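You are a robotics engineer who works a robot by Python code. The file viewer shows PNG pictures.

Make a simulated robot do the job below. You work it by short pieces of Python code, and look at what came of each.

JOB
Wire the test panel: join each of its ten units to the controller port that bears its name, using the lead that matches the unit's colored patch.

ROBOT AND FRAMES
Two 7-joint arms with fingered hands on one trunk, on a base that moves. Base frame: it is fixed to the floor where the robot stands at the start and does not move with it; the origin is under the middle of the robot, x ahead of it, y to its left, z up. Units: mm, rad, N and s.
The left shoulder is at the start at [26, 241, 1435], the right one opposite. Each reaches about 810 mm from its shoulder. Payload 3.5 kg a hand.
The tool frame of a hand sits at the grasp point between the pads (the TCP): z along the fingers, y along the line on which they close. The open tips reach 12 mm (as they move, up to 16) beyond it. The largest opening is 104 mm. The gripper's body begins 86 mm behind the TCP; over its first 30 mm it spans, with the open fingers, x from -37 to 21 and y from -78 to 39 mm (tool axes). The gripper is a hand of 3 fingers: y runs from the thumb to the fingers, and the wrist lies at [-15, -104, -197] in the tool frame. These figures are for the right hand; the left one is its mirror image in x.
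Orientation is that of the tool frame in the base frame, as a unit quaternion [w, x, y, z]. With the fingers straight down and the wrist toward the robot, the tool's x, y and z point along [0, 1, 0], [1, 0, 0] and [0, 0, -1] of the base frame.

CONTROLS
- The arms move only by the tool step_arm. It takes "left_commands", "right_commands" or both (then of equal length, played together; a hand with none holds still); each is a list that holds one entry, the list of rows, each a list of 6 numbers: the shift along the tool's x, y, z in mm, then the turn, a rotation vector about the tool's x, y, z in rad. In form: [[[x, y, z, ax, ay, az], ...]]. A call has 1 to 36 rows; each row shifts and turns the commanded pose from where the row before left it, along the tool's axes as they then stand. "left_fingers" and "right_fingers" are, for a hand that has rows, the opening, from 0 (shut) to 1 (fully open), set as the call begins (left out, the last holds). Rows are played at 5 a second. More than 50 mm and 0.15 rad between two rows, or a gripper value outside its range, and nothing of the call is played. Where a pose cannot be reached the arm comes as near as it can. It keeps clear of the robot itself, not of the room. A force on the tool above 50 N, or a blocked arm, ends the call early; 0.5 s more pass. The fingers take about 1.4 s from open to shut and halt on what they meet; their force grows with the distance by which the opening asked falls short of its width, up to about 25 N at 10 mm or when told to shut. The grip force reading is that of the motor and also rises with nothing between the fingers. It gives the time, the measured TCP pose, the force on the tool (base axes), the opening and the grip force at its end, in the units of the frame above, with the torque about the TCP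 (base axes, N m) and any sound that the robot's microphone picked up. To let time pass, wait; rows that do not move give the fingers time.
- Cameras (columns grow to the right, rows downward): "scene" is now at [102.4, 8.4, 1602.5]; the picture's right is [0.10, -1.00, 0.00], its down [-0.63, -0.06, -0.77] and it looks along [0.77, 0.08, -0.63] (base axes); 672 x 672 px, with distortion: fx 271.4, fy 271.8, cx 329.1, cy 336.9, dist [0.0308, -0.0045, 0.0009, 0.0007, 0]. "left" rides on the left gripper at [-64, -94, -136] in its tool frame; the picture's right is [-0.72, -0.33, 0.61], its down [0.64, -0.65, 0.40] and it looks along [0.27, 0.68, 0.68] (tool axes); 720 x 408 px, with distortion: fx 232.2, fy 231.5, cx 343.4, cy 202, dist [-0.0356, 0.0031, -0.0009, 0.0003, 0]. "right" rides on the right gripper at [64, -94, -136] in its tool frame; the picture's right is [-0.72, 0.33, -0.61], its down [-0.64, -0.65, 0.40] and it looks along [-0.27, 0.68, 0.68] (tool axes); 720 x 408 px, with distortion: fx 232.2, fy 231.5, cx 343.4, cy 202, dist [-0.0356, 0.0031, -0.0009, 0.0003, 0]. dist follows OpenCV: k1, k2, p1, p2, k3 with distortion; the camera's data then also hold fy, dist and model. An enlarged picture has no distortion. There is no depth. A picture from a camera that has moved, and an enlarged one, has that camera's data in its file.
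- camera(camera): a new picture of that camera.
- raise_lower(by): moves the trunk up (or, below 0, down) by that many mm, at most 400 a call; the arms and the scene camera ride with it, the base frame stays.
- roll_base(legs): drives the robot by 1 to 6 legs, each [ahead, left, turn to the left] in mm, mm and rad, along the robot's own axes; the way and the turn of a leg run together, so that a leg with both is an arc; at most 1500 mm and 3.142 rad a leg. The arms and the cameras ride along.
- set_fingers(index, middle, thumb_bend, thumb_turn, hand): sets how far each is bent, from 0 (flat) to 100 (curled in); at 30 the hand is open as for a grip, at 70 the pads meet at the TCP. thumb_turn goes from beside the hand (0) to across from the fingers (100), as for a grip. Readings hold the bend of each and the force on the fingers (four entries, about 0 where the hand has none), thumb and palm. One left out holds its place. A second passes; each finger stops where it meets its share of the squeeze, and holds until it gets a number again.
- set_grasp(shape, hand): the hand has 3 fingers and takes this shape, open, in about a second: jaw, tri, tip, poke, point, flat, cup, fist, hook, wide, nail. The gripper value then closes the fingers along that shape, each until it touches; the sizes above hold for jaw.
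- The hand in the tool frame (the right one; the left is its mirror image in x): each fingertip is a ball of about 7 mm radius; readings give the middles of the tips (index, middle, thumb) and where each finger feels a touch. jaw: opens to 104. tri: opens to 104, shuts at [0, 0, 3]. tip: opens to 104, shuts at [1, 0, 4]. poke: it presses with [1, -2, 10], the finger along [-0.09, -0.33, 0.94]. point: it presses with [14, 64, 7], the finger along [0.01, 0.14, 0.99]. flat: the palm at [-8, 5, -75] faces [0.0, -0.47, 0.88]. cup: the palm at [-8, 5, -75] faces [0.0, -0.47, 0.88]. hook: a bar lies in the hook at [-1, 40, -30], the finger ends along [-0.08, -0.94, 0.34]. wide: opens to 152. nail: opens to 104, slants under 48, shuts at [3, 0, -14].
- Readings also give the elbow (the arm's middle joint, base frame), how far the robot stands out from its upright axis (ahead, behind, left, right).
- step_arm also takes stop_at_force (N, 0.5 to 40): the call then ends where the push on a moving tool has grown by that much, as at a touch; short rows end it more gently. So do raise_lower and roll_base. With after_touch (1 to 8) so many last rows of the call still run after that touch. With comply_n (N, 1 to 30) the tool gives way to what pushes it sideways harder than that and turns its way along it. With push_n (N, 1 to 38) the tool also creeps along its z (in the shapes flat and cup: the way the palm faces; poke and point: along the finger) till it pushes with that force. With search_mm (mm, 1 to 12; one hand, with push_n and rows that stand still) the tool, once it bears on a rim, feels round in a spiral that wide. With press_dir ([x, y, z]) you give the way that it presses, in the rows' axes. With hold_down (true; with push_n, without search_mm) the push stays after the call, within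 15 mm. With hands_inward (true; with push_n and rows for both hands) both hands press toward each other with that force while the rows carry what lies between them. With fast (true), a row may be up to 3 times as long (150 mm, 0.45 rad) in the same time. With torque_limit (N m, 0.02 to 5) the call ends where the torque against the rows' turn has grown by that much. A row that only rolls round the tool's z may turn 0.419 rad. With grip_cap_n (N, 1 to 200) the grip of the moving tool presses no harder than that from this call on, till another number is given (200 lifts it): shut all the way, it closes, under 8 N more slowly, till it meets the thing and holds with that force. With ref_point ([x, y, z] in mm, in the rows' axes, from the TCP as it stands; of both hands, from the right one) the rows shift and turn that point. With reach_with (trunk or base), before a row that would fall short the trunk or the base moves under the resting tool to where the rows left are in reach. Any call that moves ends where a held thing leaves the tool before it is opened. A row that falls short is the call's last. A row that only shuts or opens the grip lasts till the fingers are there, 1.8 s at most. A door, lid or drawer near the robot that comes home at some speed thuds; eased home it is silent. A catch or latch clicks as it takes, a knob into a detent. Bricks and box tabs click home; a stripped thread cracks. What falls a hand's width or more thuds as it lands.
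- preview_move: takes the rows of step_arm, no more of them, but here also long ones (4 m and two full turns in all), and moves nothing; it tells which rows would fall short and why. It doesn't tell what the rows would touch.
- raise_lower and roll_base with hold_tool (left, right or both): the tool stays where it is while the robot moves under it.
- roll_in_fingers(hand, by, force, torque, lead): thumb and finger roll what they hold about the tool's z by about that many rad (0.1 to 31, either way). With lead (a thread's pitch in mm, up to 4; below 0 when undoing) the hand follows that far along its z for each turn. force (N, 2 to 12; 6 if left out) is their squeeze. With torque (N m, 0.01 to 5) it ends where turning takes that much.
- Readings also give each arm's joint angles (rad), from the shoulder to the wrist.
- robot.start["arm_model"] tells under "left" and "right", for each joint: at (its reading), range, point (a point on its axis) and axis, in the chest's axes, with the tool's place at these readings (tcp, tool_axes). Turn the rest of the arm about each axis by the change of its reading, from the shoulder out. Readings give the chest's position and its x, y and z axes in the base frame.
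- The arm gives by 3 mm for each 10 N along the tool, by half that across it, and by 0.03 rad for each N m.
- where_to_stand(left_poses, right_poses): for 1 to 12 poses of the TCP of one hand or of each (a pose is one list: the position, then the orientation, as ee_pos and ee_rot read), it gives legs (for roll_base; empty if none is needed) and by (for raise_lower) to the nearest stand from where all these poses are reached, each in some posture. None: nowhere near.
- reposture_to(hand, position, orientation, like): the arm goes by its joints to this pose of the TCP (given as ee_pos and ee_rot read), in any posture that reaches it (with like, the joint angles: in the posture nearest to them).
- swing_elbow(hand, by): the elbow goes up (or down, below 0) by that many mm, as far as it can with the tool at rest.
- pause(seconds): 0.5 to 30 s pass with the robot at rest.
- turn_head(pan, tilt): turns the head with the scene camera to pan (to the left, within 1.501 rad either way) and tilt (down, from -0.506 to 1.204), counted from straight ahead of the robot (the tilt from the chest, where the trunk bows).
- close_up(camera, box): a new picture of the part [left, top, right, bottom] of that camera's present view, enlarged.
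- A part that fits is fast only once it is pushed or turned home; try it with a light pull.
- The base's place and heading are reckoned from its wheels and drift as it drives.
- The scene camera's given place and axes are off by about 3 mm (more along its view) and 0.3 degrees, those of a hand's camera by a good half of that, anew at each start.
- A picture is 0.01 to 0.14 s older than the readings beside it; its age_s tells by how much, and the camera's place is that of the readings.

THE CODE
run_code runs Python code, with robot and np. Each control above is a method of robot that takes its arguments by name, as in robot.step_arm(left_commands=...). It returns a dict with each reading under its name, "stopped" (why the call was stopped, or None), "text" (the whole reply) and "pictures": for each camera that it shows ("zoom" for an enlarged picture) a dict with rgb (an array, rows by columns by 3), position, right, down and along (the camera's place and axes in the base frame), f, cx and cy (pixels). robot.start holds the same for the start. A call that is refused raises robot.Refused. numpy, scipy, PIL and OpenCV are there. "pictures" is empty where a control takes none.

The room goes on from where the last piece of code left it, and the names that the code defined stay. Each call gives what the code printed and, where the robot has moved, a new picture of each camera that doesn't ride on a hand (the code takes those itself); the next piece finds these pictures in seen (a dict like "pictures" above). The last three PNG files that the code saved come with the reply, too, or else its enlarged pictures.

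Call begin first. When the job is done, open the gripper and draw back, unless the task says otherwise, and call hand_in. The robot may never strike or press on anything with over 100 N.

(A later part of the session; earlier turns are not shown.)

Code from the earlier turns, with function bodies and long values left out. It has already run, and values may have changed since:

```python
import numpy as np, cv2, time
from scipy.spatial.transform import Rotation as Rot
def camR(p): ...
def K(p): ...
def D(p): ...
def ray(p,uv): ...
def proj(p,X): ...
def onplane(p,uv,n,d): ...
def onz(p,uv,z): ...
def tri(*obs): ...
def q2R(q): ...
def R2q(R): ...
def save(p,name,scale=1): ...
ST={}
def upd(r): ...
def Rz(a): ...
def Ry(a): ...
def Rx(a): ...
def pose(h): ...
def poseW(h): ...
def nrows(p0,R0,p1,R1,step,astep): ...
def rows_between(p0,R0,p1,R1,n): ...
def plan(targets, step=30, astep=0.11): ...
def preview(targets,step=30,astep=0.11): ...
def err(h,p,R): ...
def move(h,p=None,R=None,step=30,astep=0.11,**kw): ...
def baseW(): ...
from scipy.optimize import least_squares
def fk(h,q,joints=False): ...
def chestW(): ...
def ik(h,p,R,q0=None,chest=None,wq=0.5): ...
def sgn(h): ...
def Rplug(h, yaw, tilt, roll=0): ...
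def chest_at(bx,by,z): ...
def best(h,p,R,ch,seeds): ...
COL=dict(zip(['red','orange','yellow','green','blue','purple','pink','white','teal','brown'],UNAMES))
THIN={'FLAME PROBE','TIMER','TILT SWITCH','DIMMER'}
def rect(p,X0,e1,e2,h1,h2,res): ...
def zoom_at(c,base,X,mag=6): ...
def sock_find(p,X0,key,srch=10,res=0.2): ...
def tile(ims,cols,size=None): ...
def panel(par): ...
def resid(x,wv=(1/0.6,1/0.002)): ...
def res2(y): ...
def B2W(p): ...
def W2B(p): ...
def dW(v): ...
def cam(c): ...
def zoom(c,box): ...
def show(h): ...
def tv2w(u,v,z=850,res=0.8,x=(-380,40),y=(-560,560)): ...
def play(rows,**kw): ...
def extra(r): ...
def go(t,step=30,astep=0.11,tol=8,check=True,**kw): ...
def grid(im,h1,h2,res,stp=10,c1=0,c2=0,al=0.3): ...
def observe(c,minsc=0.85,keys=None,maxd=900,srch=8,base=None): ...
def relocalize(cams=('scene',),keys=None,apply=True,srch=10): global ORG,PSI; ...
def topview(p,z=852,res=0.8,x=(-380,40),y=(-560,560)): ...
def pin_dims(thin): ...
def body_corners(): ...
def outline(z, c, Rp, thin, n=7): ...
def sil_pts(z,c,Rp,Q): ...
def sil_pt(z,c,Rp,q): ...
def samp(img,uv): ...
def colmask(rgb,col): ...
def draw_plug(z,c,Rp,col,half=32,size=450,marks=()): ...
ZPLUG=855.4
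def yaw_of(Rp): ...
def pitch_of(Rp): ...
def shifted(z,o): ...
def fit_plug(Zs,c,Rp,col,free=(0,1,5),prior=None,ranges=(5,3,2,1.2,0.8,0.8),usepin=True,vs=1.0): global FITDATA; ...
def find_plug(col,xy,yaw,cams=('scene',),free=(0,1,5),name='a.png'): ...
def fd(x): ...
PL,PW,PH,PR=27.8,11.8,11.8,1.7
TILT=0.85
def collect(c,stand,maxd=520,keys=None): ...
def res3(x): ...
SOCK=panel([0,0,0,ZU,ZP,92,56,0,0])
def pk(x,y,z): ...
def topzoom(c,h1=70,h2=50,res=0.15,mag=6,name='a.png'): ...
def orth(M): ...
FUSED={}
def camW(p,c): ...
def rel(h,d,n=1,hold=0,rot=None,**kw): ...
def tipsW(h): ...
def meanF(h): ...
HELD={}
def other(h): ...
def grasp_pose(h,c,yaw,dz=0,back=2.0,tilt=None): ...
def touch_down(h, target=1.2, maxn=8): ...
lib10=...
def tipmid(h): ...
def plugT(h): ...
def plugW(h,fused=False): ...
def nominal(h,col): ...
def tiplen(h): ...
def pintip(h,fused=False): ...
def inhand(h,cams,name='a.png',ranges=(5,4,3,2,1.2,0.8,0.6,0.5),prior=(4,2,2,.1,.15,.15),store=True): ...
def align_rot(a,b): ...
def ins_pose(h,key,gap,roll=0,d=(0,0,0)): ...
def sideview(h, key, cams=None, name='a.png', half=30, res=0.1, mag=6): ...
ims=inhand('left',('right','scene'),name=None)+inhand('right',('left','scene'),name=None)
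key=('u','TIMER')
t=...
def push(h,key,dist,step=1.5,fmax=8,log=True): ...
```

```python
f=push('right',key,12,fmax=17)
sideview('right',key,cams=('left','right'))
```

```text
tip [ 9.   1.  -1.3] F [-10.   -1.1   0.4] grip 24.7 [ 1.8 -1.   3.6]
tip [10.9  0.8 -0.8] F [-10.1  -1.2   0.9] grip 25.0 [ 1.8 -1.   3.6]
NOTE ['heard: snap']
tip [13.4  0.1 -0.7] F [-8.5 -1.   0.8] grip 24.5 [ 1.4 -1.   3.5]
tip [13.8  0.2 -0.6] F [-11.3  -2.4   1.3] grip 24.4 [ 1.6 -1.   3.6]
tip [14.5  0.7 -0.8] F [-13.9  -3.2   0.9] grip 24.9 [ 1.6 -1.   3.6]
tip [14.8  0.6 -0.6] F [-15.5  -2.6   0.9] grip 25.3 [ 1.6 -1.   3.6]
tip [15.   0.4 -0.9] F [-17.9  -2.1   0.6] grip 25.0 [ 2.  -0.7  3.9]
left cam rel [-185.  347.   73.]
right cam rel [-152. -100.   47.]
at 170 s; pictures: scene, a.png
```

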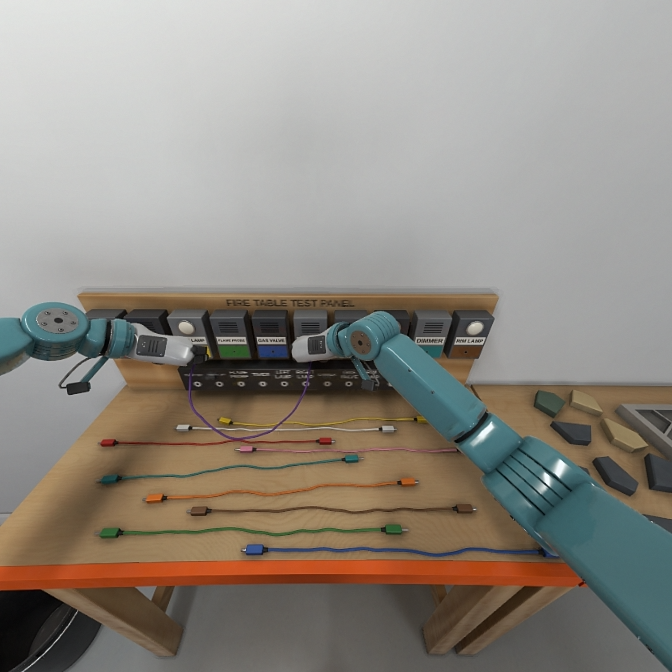

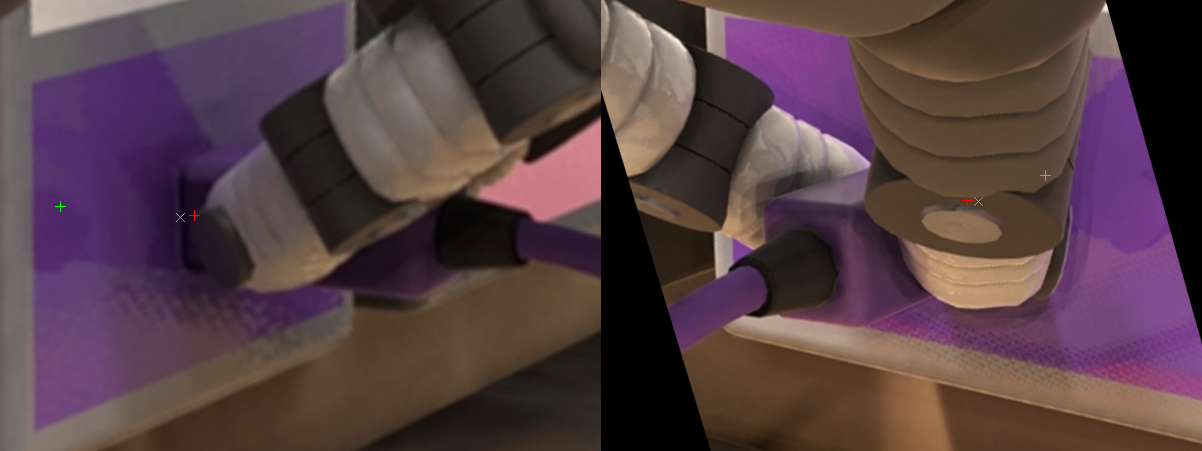

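```python
def ease(h,pull=2.0):
    for i in range(8):
        f=meanF(h); d=np.clip((f[0]-pull)/2.3,-5,5)
        if abs(f[0]-pull)<0.7: break
        rel(h,[d,np.clip(f[1]*0.15,-0.5,0.5),np.clip(f[2]*0.15,-0.5,0.5)],n=2,hold=2)
    print('eased: F',meanF(h).round(1))
def release(h,key):
    ease(h); print('tip depth under pull',(pintip(h)-SOCK[key]).round(1))
    rel(h,[1.0,0,0],hold=1); rel(h,[0,0,0],hold=5,**{h+'_fingers':0.25})
    p,R=poseW(h)
    go({h:[(p+[-12,0,22],R),(p+[-50,0,50],R)]},step=8,stop_at_force=6)
release('right',key); show('right')
sideview('right',key,cams=('left','right'))
```

```text
eased: F [1.5 1.5 0. ]
tip depth under pull [13.  -0.6 -0.3]
right p [ -66.9  -45.9 1069. ] x [-0.649 -0.036 -0.76 ] z [ 0.759  0.045 -0.65 ] F [-0.1 -0.7  0.1] open 27.4 grip 0.1 q [ 1.06  0.18 -0.81  1.63  0.73 -1.11 -0.93]
left cam rel [-183.  348.   72.]
right cam rel [-205. -100.   95.]
at 180 s; pictures: scene, a.png
```

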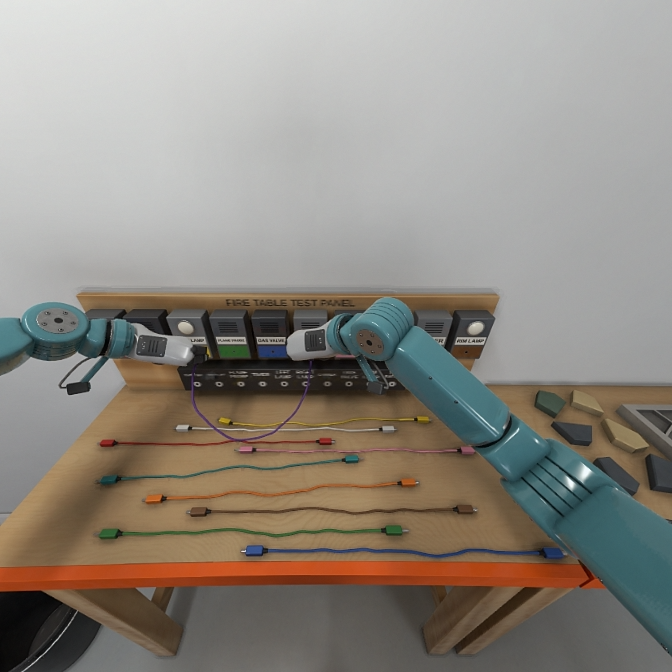

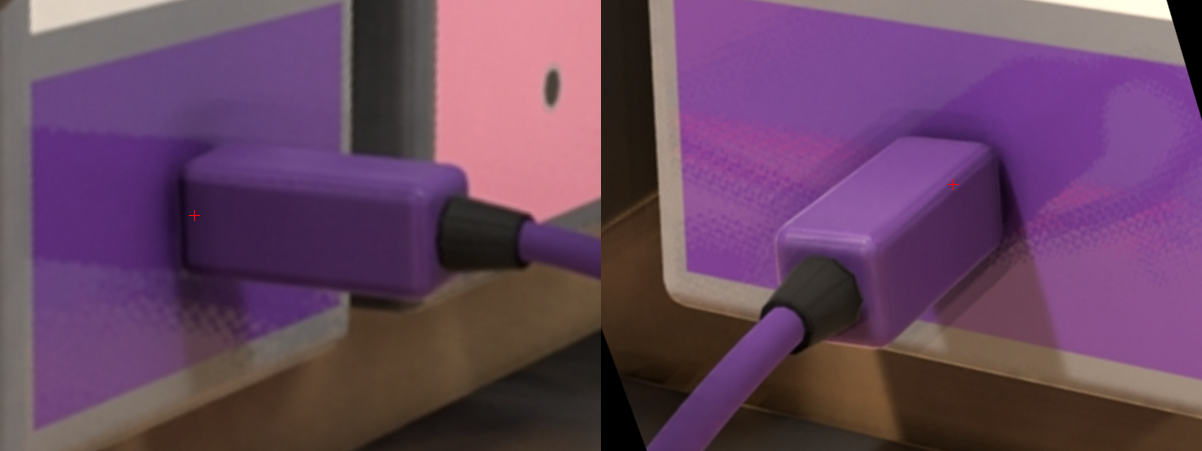

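```python
key=('p','TIMER')
r=go({'right':[([-80,-150,1060],Rplug('right',0.1,TILT)),([-55,-190,960],Rplug('right',0.15,TILT))],'left':[ins_pose('left',key,70,d=(0,50,80)),ins_pose('left',key,40)]},step=15)
r=go({'left':[ins_pose('left',key,5)]},step=6,stop_at_force=4); r=upd(robot.pause(seconds=0.5)); show('left'); print(ST['left_fingertips'],pintip('left')-SOCK[key],B2W(ST['left_elbow']))
sideview('left',key,cams=('right','left'))
save(cam('right'),'b.png',1.4)
```

```text
left p [-35.5  81.1 914.6] x [ 0.645 -0.027  0.763] z [ 0.762 -0.039 -0.646] F [ 0.8 -0.3  0.5] open 2.5 grip 11.6 q [ 1.44  0.75 -1.82  1.44  2.01 -0.14 -1.71]
[[-1.2, 8.7, 5.2], [7.7, -2.0, -59.7], [0.3, -12.8, 2.7]] [-4.923 -1.133 -0.917] [-377.57   341.146 1172.8  ]
right cam rel [-183. -386.   93.]
left cam rel [-176.   98.   44.]
at 186 s; pictures: scene, a.png, b.png
```

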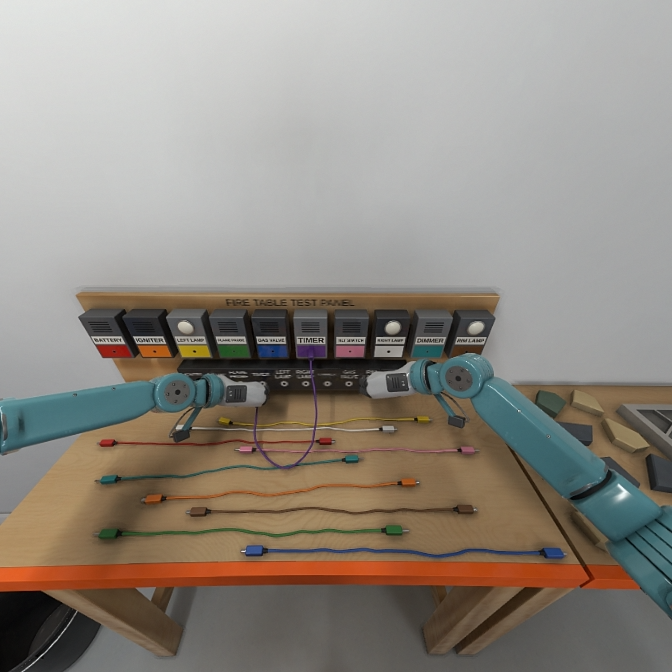

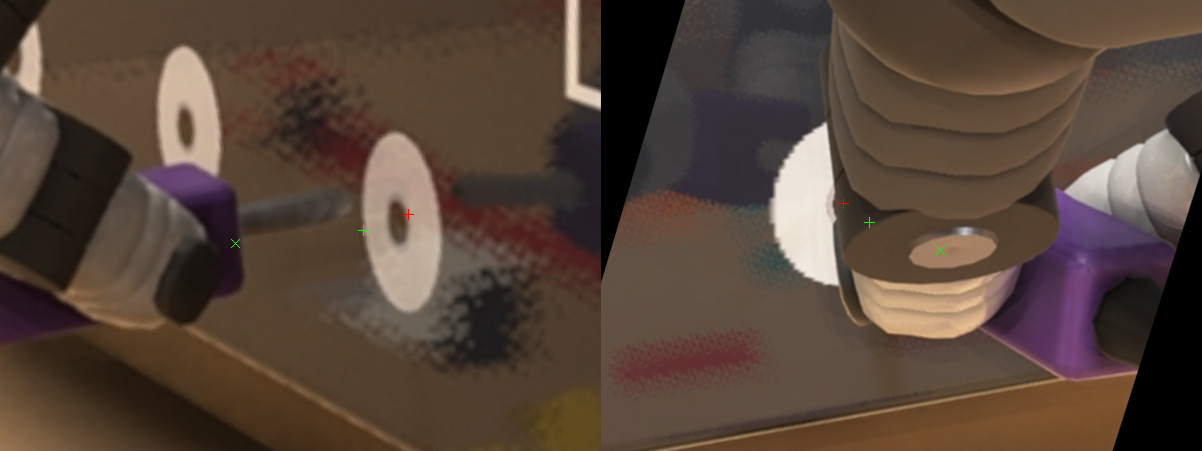

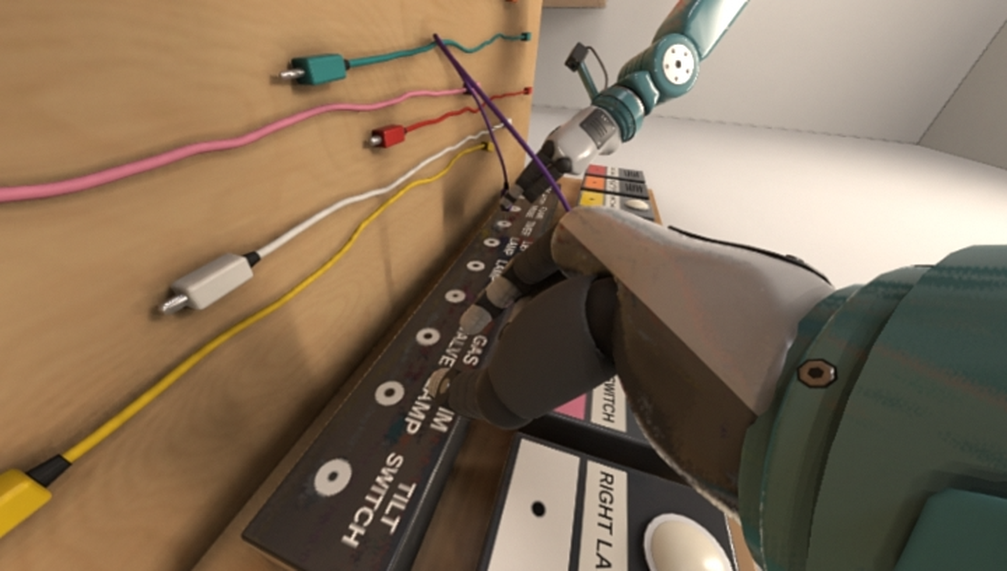

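```python
lib11=r'''
SV={}
def sideview(h,key,cams=None,name='a.png',half=30,res=0.075,mag=6):
    ims=[]; b0=cam(h); c,Rp=plugW(h,True); S=SOCK[key]; SV.clear(); SV['pose']=FUSED[h]
    for k in cams or (other(h),):
        b=cam(k); z=zoom_at(k,b,S+[-10,0,0],mag if k!='scene' else 10)
        if z is None: print(k,'no view'); continue
        print(k,'cam rel',(z['position']-S).round(0))
        v=S-z['position']; v/=np.linalg.norm(v); e1=np.cross(v,[0,0,1.]); e1/=np.linalg.norm(e1); e2=np.cross(v,e1)
        C=S+[-10,0,0]; hv=half*0.6; im=rect(z,C,e1,e2,half,hv,res).copy(); o=z['position']
        g=np.clip(110/max(30,np.percentile(im.mean(2),60)),1,2.5); im=(255*np.clip(im/255.*g**0.5,0,1)**(1/g**0.5)).astype(np.uint8)
        def px(X,o=o,C=C,v=v,e1=e1,e2=e2):
            Y=o+(X-o)*((C-o)@v)/((X-o)@v); return np.array([((Y-C)@e1+half)/res,((Y-C)@e2+hv)/res])
        if 'px' not in SV: SV['px']=px
        I=lambda X:tuple(int(round(a)) for a in px(X))
        cv2.drawMarker(im,I(S),(255,0,0),cv2.MARKER_CROSS,10,1); cv2.drawMarker(im,I(c+Rp[:,0]*tiplen(h)),(0,255,0),cv2.MARKER_CROSS,10,1); cv2.drawMarker(im,I(c+Rp[:,0]*PL/2),(0,255,0),cv2.MARKER_TILTED_CROSS,8,1)
        print(' predicted px: socket',I(S),'tip',I(c+Rp[:,0]*tiplen(h)),'base',I(c+Rp[:,0]*PL/2))
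        ims.append(im)
    if name and ims: save(tile(ims,len(ims)),name)
    return ims
def correct(h,key,sock,tip,axis=None,mirror=None,gap=2.0,roll=0,domove=True):
    # picture points of the last sideview: socket middle, end of the pin, a second point on the plug's axis, end of the mirrored pin
    px=SV['px']; p,R=SV['pose']; ct,Rt=plugT(h); c=p+R@ct; Rp=R@Rt; S=SOCK[key]; L=tiplen(h); rp=pin_dims(key[1] in THIN)[1]
    o=np.array(sock,float)-px(S); T0=c+Rp[:,0]*L
    def ends(T,a):
        B=T-a*rp; u=px(B); d=px(B+a)-u; sc=np.linalg.norm(px(B+[0,0,1])-u); return u+d/np.linalg.norm(d)*rp*sc+o
    def f(x):
        T=T0+x[:3]; a=Rot.from_rotvec([0,x[3],0]).apply(Rp[:,0]); r=list((ends(T,a)-tip)/2.)
        if mirror is not None: r+=list((ends(T*[-1,1,1],a*[-1,1,1])-mirror)/3.)
        if axis is not None:
            u=px(T)+o; d=px(T-15*a)+o-u; d/=np.linalg.norm(d); e=np.array(axis)-u; r.append((d[0]*e[1]-d[1]*e[0])/2.)
        return np.r_[r,x[0]/3,x[1]/1.0,x[2]/4,x[3]/0.15]
    x=least_squares(f,np.zeros(4),x_scale=[1,1,1,.05]).x
    T=T0+x[:3]; Rp=Rot.from_rotvec([0,x[3],0]).as_matrix()@Rp; c=T-Rp[:,0]*L
    print('tip rel socket',(T-S).round(2),'model change',x[:3].round(2),'pitch up',round(pitch_of(Rp),3),'yaw',round(yaw_of(Rp),3))
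    HELD[h]=(HELD[h][0],R.T@(c-p)-tipmid(h),R.T@Rp)
    if domove:
        p1,R1=ins_pose(h,key,gap,roll); n=nrows(p,R,p1,R1,3,0.04)
        play({h:rows_between(p,R,p1,R1,n)+[[0.]*6]*2},stop_at_force=5)
def push(h,key,dist,step=1.5,fmax=8,log=True):
    n=int(np.ceil(dist/step)); snap=False
    for i in range(n):
        r=rel(h,[dist/n,0,0],hold=2); f=meanF(h); e=pintip(h)-SOCK[key]; snap|='snap' in r['text']
        if log: print(' tip',e.round(1),'F',f.round(1),ST[h+'_grip_force'])
        if np.linalg.norm(f)>fmax or r['stopped']: break
    return snap
def ease(h,pull=2.0):
    for i in range(8):
        f=meanF(h); d=np.clip((f[0]-pull)/2.3,-5,5)
        if abs(f[0]-pull)<0.7: break
        rel(h,[d,np.clip(f[1]*0.15,-0.5,0.5),np.clip(f[2]*0.15,-0.5,0.5)],n=2,hold=2)
    print('eased: F',meanF(h).round(1))
def release(h,key,way=([-12,0,22],[-50,0,50]),op=0.25):
    ease(h); print('tip depth under pull',(pintip(h)-SOCK[key]).round(1))
    rel(h,[1.0,0,0],hold=1); rel(h,[0,0,0],hold=5,**{h+'_fingers':op})
    p,R=poseW(h)
    go({h:[(p+w,R) for w in way]},step=8,stop_at_force=6)
'''
open('lib11.py','w').write(lib11); exec(lib11)
sideview('left',key,name=None)
k=0.1/0.075; cv=lambda u,v:np.array([(u-300)*k+400+2*0.9/0.075*(-1),(v-225)*k+240+2*0.09/0.075])
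print(cv(408,214),cv(363,230))
correct('left',key,cv(402,222),cv(352,200),cv(243,220),cv(455,188),gap=3)
sideview('left',key)
```

```text
right cam rel [-183. -386.   93.]
 predicted px: socket (520, 228) tip (460, 249) base (289, 266)
[520.    227.733] [460.    249.067]
tip rel socket [-5.88 -0.46  2.92] model change [-0.74 -0.27  4.  ] pitch up 0.084 yaw -0.004
right cam rel [-183. -386.   93.]
 predicted px: socket (520, 228) tip (489, 214) base (319, 232)
at 188 s; pictures: scene, a.png
```

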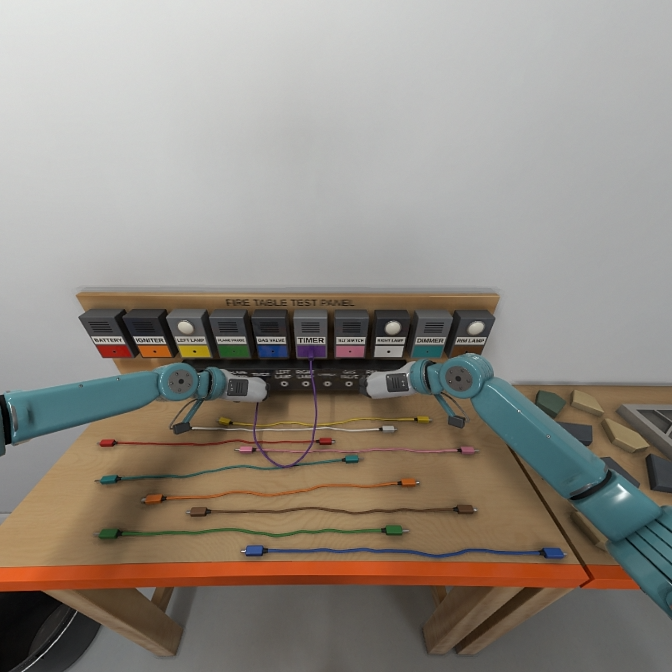

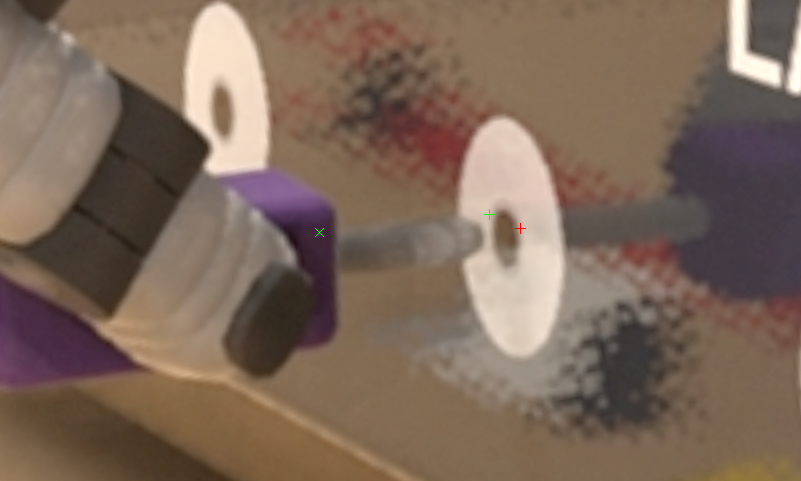

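```python
sn=push('left',key,9,fmax=6.5)
if (pintip('left')-SOCK[key])[0]>3:
    sn=push('left',key,17,fmax=15.5)
print(sn)
sideview('left',key)
```

```text
tip [-1.1 -0.8  1.6] F [ 0.2  0.2 -0.4] 10.7
 tip [-0.3 -1.1  3.4] F [-0.2 -0.1 -0.1] 11.2
 tip [-0.3  1.7  0.9] F [-0.9  0.1  0.1] 11.2
 tip [ 0.6 -0.4  1. ] F [-0.7  0.8 -0.5] 11.2
 tip [ 2.6 -0.3  1.4] F [-1.8  0.4 -0.1] 10.6
 tip [ 3.5 -0.1  1.2] F [-3.2  0.3 -0.4] 25.5
 tip [ 5.7 -0.3  1.7] F [-3.4 -0.2 -0. ] 24.8
 tip [ 6.5 -0.7  1.5] F [-2.7 -0.2  0. ] 25.4
 tip [ 6.9 -0.9  1.3] F [-3.7 -0.7  0.5] 25.2
 tip [ 7.1 -0.5 -0.9] F [-4.9  0.1  0.8] 25.4
 tip [ 9.  -1.4  1.6] F [-7.7  0.   0.7] 24.8
 tip [10.2 -0.2 -0.4] F [-9.7  0.1  1.1] 24.7
 tip [10.7 -0.2 -0.2] F [-10.4   0.    0.8] 24.8
NOTE ['heard: snap']
 tip [14.  -0.8  1.1] F [-7.9 -0.6  0.6] 24.8
 tip [14.3 -0.8  1. ] F [-8.7 -0.5  0.6] 25.0
 tip [14.5 -0.9  0.9] F [-10.5  -0.3   1.2] 25.4
 tip [15.1 -1.   1.2] F [-13.4   0.1   1.9] 25.2
 tip [15.3 -1.   1.2] F [-14.8   0.1   2. ] 24.9
True
right cam rel [-184. -386.   93.]
 predicted px: socket (520, 228) tip (704, 199) base (539, 214)
at 201 s; pictures: scene, a.png
```

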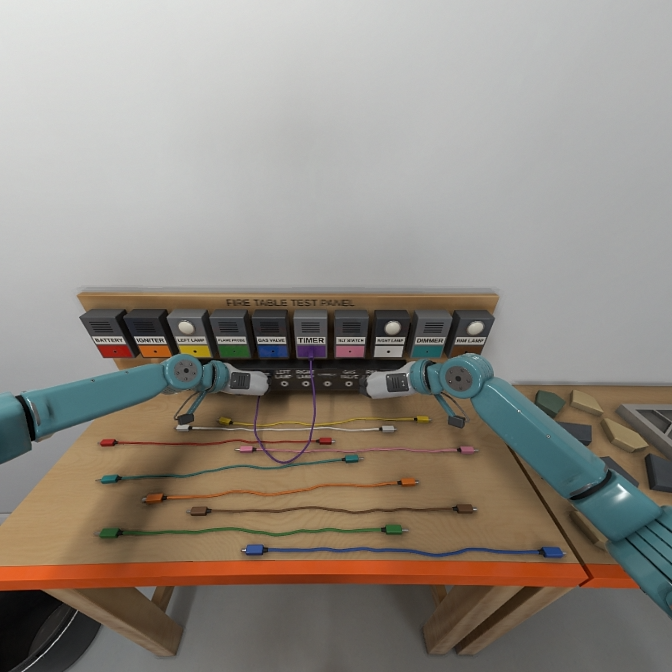

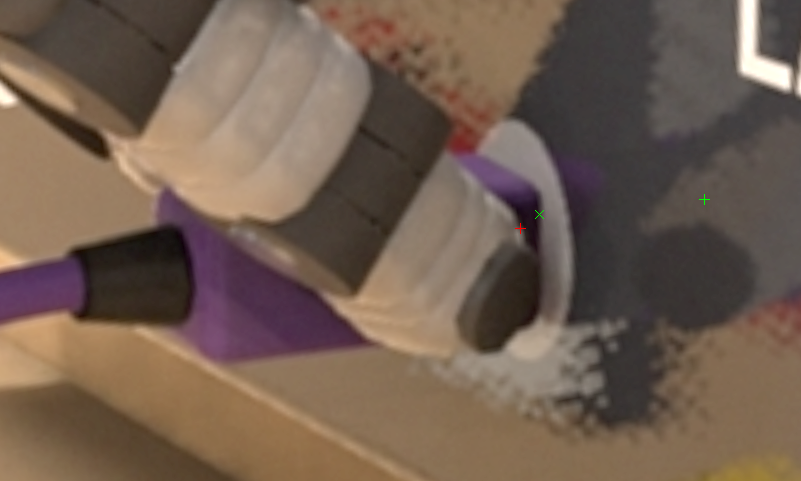

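```python
release('left',key)
ims=sideview('left',key,cams=('right','left'),name=None,res=0.12); save(tile(ims,2),'a.png')
r=go({'left':[([-110,160,1020],Rplug('left',0.2,0.7)),([-160,300,1020],Rplug('left',0.2,0.7))],'right':[([-100,-260,1000],Rplug('right',0,0.7)),([-160,-380,1020],Rplug('right',-0.2,0.7))]})
show('left'); print(B2W(ST['left_elbow']))
r=upd(robot.swing_elbow(hand='left',by=-150)); show('left'); print(B2W(ST['left_elbow']))
def overview(name='b.png',z=852):
    s=cam('scene'); ims=[]
    for y0 in (250,-250):
        uv=proj(s,[[40,y0+290,z],[40,y0-290,z],[-380,y0+290,z],[-380,y0-290,z]]); c=(uv.min(0)+uv.max(0))/2; hw=max(uv.max(0)-uv.min(0))/2; hw=min(hw,335)
        c=np.clip(c,hw,672-hw); zz=zoom('scene',[c[0]-hw,c[1]-hw,c[0]+hw,c[1]+hw])
        ims.append(rect(zz,[-170,y0+np.sign(y0)*30,z],[0,-1,0],[-1,0,0],280,210,0.8))
    im=np.hstack([ims[0][:,:-1],ims[1]]); im=grid(im,560,210,0.8,50,0,170,al=0.18); save(im,name)
overview()
b=cam('right'); save(zoom_at('right',b,[-100,20,930],2.5),'c.png',1.3)
```

```text
eased: F [ 1.4 -0.9 -2. ]
tip depth under pull [12.6 -0.4  1.6]
right cam rel [-183. -386.   93.]
 predicted px: socket (325, 142) tip (32, -265) base (-85, -259)
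left cam rel [-204.   98.  106.]
 predicted px: socket (214, 118) tip (382, -208) base (458, -169)
left p [-161.1  298.  1023.1] x [0.752 0.152 0.642] z [ 0.627  0.135 -0.767] F [0.2 0.3 0.4] open 28.0 grip 0.0 q [ 1.96  1.49 -2.03  1.89  1.95 -0.54 -1.48]
[-559.757  454.979 1233.3  ]
left p [-160.9  298.1 1023. ] x [0.752 0.152 0.642] z [ 0.627  0.135 -0.767] F [-1.  -0.1 -0.5] open 28.0 grip 0.0 q [ 0.27  1.11  0.03  1.89  1.52 -1.05 -1.36]
[-557.002  425.276 1105.8  ]
at 216 s; pictures: scene, a.png, b.png, c.png
```

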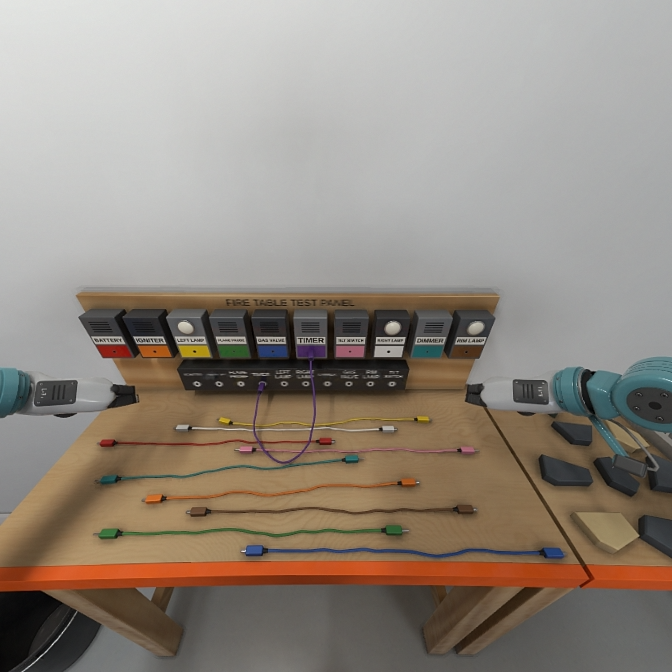

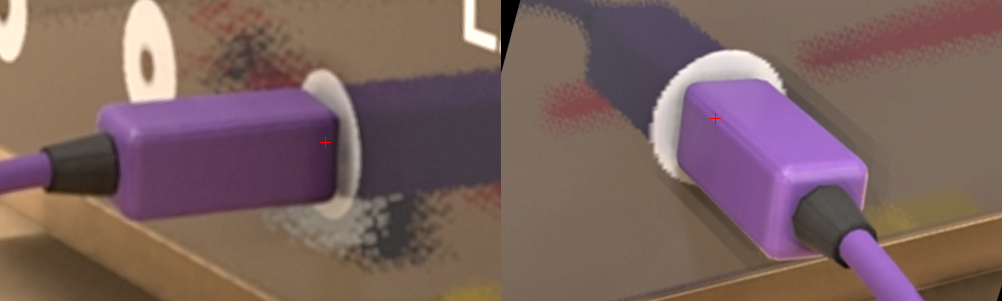

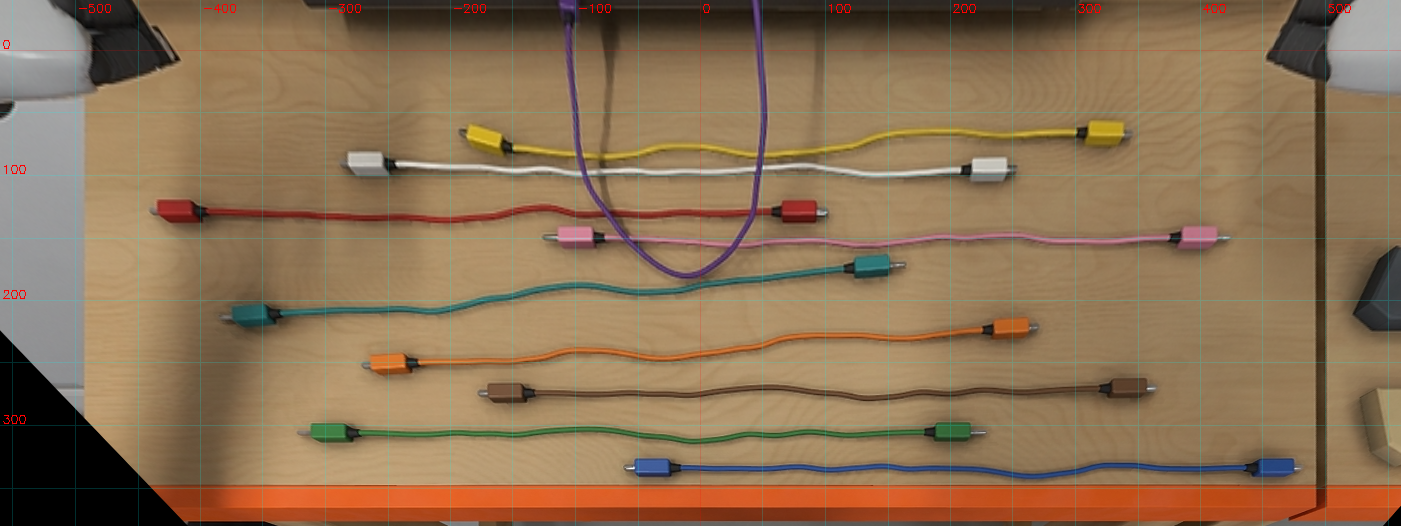

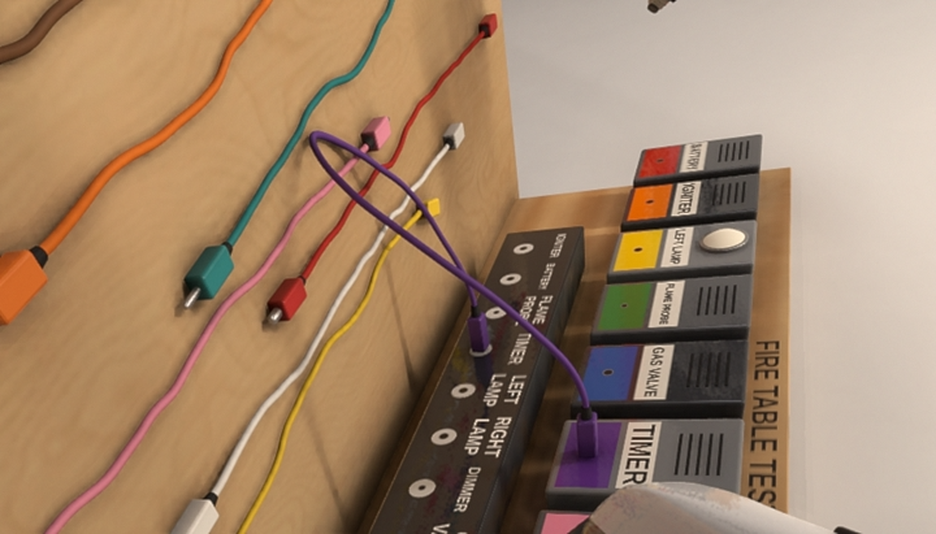

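```python
lib12=r'''
H2=('left','right')
def grasp_pose(h,c,yaw,dz=0,back=3.0,tilt=None):
    R=Rplug(h,yaw,TILT if tilt is None else tilt); g=np.array([c[0],c[1],858.5+dz])-back*np.array([np.cos(yaw),np.sin(yaw),0])
    return g-R@np.array([0,-0.7,3.5]),R
PK={}
def locate(col,gl,gr,name='a.png'):
    ims=[]
    for h,g in (('left',gl),('right',gr)):
        if g is None: continue
        yaw=g[2] if len(g)>2 else sgn(h)*np.pi/2
        c,Rp,im=find_plug(col,g[:2],yaw,name=None); PK[h]=(col,c,yaw_of(Rp))
        s=cam('scene'); z=zoom_at('scene',s,c,7); ims.append(draw_plug(z,c,Rp,col,half=50,size=500))
    save(tile(ims,2),name)
def relm(d,n=1,hold=0,**kw):
    rows={}
    for h in d:
        p,R=poseW(h); rows[h]=rows_between(p,R,p+np.array(d[h],float),R,n)+[[0.]*6]*hold
    return play(rows,**kw)
def touch_down(hs,target=0.9,maxn=8):
    relm({h:[0,0,0] for h in hs},hold=2)
    for i in range(maxn):
        todo=[h for h in hs if meanF(h)[2]<target]
        if not todo: break
        relm({h:[0,0,-0.8 if h in todo else 0] for h in hs},hold=3)
    for h in hs: print(h,'touch',tipsW(h).round(1).tolist(),meanF(h).round(1))
def ownview(hs,name='b.png'):
    ims=[]
    for h in hs:
        col,c,yaw=PK[h]; b=cam(h); z=zoom_at(h,b,c,3.5); ims.append(draw_plug(z,c,Rz(yaw),col,half=40,size=500))
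    save(tile(ims,2),name)
def descend(hs=H2,op=0.21,high=110):
    fk_={h+'_fingers':op for h in hs}
    go({h:[grasp_pose(h,PK[h][1]+[min(0,-150-PK[h][1][0]),0,0],PK[h][2],high)] for h in hs},**fk_)
    go({h:[grasp_pose(h,PK[h][1],PK[h][2],45),grasp_pose(h,PK[h][1],PK[h][2],20)] for h in hs},step=12,stop_at_force=4)
    go({h:[grasp_pose(h,PK[h][1],PK[h][2],2.5)] for h in hs},step=4,stop_at_force=4)
    touch_down(hs); ownview(hs)
    for h in hs: print(h,'q',np.round(ST[h+'_joint angles'],2),'elbow',B2W(ST[h+'_elbow']).round(0))
def close(hs=H2):
    relm({h:[0,0,0] for h in hs},hold=7,**{h+'_fingers':0.0 for h in hs})
    for h in hs:
        HELD[h]=nominal(h,PK[h][0]); print(h,'open',ST[h+'_opening'],'grip',ST[h+'_grip_force'],ST[h+'_fingertips'][0],ST[h+'_fingertips'][2],meanF(h).round(1))
def drive_to(y,x=-668,keys=None):
    b=baseW(); d=Rz(-b[2])@np.array([x-b[0],y-b[1],0])
    r=upd(robot.roll_base(legs=[[float(d[0]),float(d[1]),0.]])); 
    if r['stopped'] or extra(r): print('BASE',r['stopped'],extra(r))
    upd(robot.pause(seconds=0.5)); relocalize(keys=keys or free_socks()); print('base',baseW())
DONE=set()
def free_socks():
    u=[k for k in SOCK if k not in DONE and k[0]=='u']; p=[k for k in SOCK if k not in DONE and k[0]=='p']
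    return u+p[::2] if len(u)>4 else u+p
def present(yl,yr,x=-150,z=1090):
    go({'left':[([x,yl,z],Rplug('left',0,1.45))],'right':[([x,yr,z],Rplug('right',0,1.45))]},step=20,astep=0.09); upd(robot.pause(seconds=0.6))
def measure(name='a.png'):
    ims=inhand('left',('right','scene'),name=None)+inhand('right',('left','scene'),name=None)
    save(tile(ims,4,(350,350)),name)
'''
open('lib12.py','w').write(lib12); exec(lib12)
DONE|={('u','TIMER'),('p','TIMER')}
locate('yellow',(-71,173,1.3),(-66,-323))
descend()
```

```text
yellow c [-75.2 168.5 855.4] yaw 1.271 [(57, 83, [-0.0, -0.3])]
yellow c [ -69.6 -321.4  855.4] yaw -1.604 [(67, 87, [0.0, -0.4])]
left touch [[-57.6, 161.4, 859.7], [-93.6, 172.2, 859.7]] [-0.2 -0.3  1.5]
right touch [[-49.6, -318.5, 857.1], [-85.9, -316.9, 858.5]] [ 0.1 -0.2  0.9]
left q [ 0.59  0.24 -0.66  1.49 -0.43 -1.28  0.08] elbow [-449.  214.  984.]
right q [ 0.8   0.08 -0.78  1.13 -0.48 -1.5   0.39] elbow [-398. -327. 1012.]
at 230 s; pictures: scene, a.png, b.png
```

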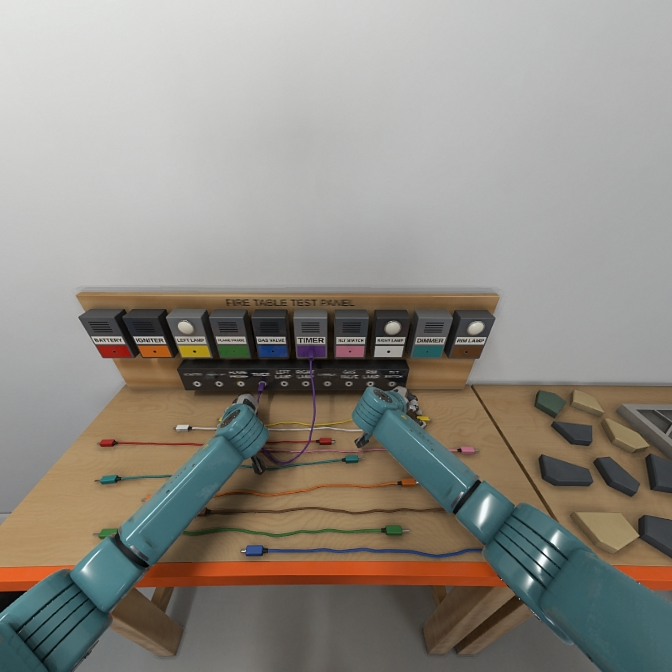

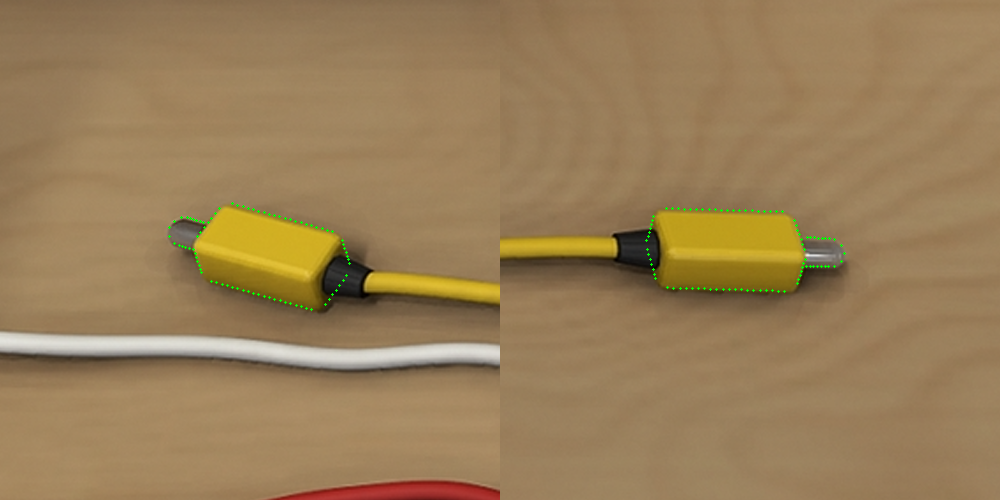

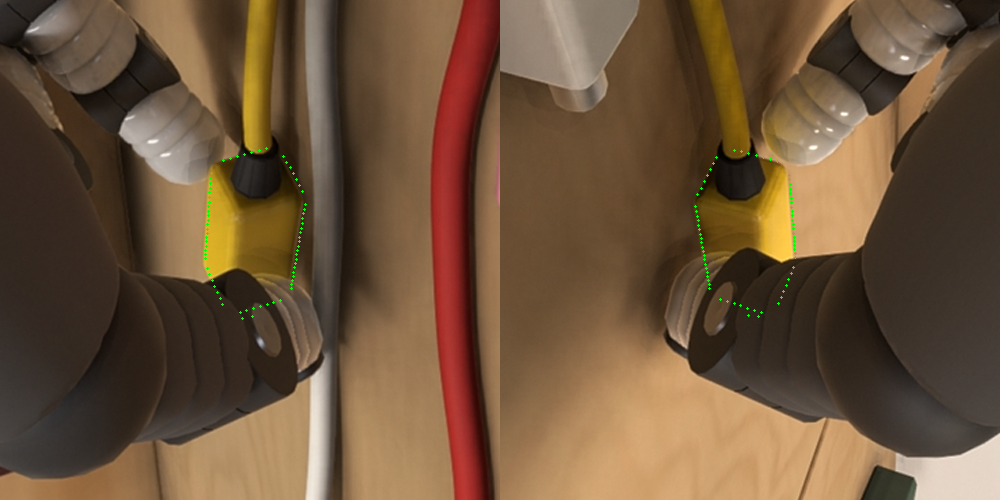

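```python
r=relm({'left':[1.0,0,0.3],'right':[-1.2,0,0]},hold=4,left_fingers=0.135,right_fingers=0.15)
print(ST['left_fingertips'],meanF('left'))
touch_down(H2); ownview(H2,'a.png')
close()
a=cam('left'); save(zoom_at('left',a,PK['left'][1],3),'b.png',1.3)
```

```text
[[-1.0, 10.8, 2.3], [7.2, -3.3, -54.1], [-0.6, -11.7, 2.9]] [-0.294  0.015  0.35 ]
left touch [[-62.0, 161.3, 861.4], [-85.5, 167.9, 862.5]] [ 0.  -0.3  1.4]
right touch [[-56.0, -317.9, 857.6], [-82.0, -316.0, 858.8]] [0.1 0.2 2. ]
left open 7.1 grip 24.9 [-1.2, 9.4, 4.2] [4.4, -8.7, 3.1] [ 0.1 -0.   1. ]
right open 8.3 grip 25.3 [0.7, 10.9, 4.3] [-0.1, -9.2, 1.7] [ 0.4 -0.   3. ]
at 236 s; pictures: scene, a.png, b.png
```

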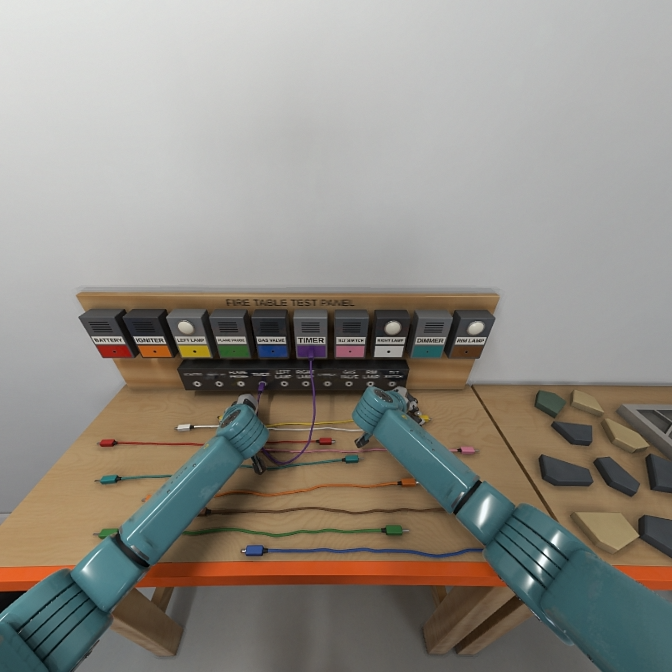

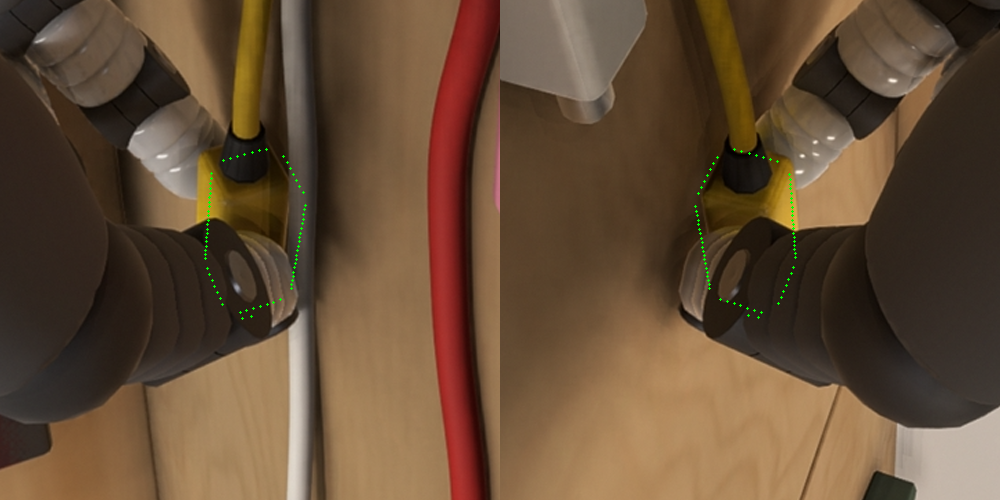

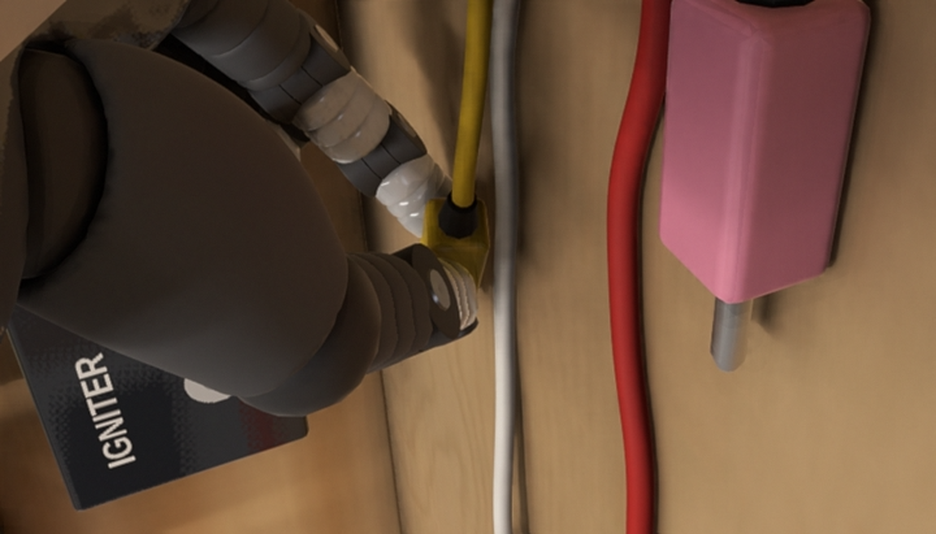

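```python
r=relm({'left':[0,0,0]},hold=5,left_fingers=0.15)
print(tipsW('left'),meanF('left'),ST['left_finger forces'])
r=relm({'left':[2,-0.5,0]},hold=2)
for i in range(4):
    r=relm({'left':[0,0,-0.9]},hold=3); print(tipsW('left').round(1).tolist(),meanF('left').round(1),ST['left_finger forces'])
    if meanF('left')[2]>2.5: break
ownview(['left'],'a.png')
```

```text
[[-58.225 159.444 859.999]
 [-88.575 167.932 861.041]] [0.466 0.016 1.38 ] [0.0, 0.0, 0.0, 0.0, 0.1, 0.1]
[[-58.5, 159.8, 859.1], [-86.4, 168.8, 861.4]] [-1.7  0.7  3.1] [0.1, 0.0, 0.0, 0.0, 0.0, 0.0]
at 240 s; pictures: scene, a.png
```

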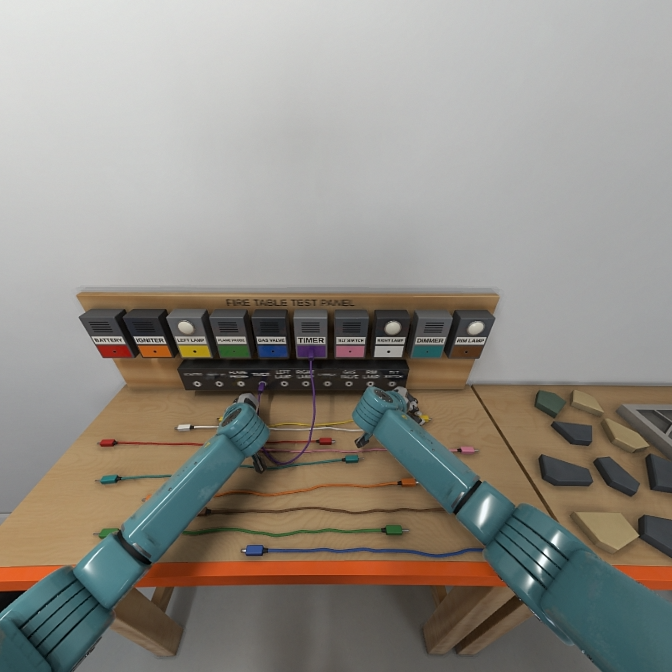

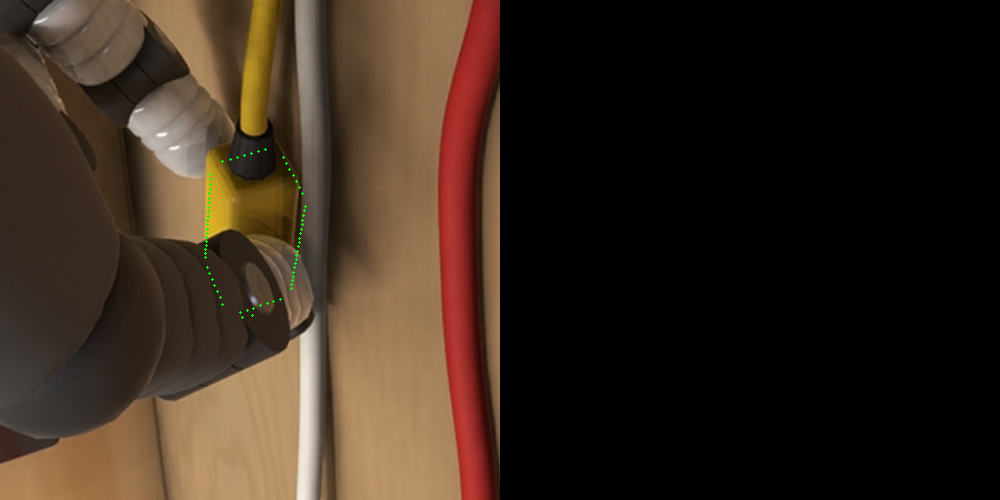

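```python
r=relm({'left':[0,0,1.0]},hold=1); close(['left'])
r=relm({'left':[0,0,10],'right':[0,0,10]},n=3)
r=relm({'left':[9,22,0],'right':[0,26,0]},n=4)
r=relm({'left':[0,0,-7]},n=4,stop_at_force=3); touch_down(['left'])
r=relm({'left':[0,0,0]},hold=5,left_fingers=0.17)
touch_down(['left'])
col,c,yw=PK['left']; tm=tipsW('left').mean(0); PK['left']=(col,np.r_[tm[:2]+3*np.array([np.cos(yw),np.sin(yw)]),ZPLUG],yw)
ownview(['left'],'a.png')
```

```text
left open 6.0 grip 25.1 [-0.8, 10.2, 4.0] [2.0, -11.4, 3.5] [-0.3  0.   2.3]
left touch [[-52.7, 183.4, 860.7], [-72.7, 190.5, 863.4]] [0.  0.2 1.3]
left touch [[-47.8, 181.4, 857.2], [-79.3, 190.5, 859.1]] [-0.  -0.5  1.6]
at 255 s; pictures: scene, a.png
```

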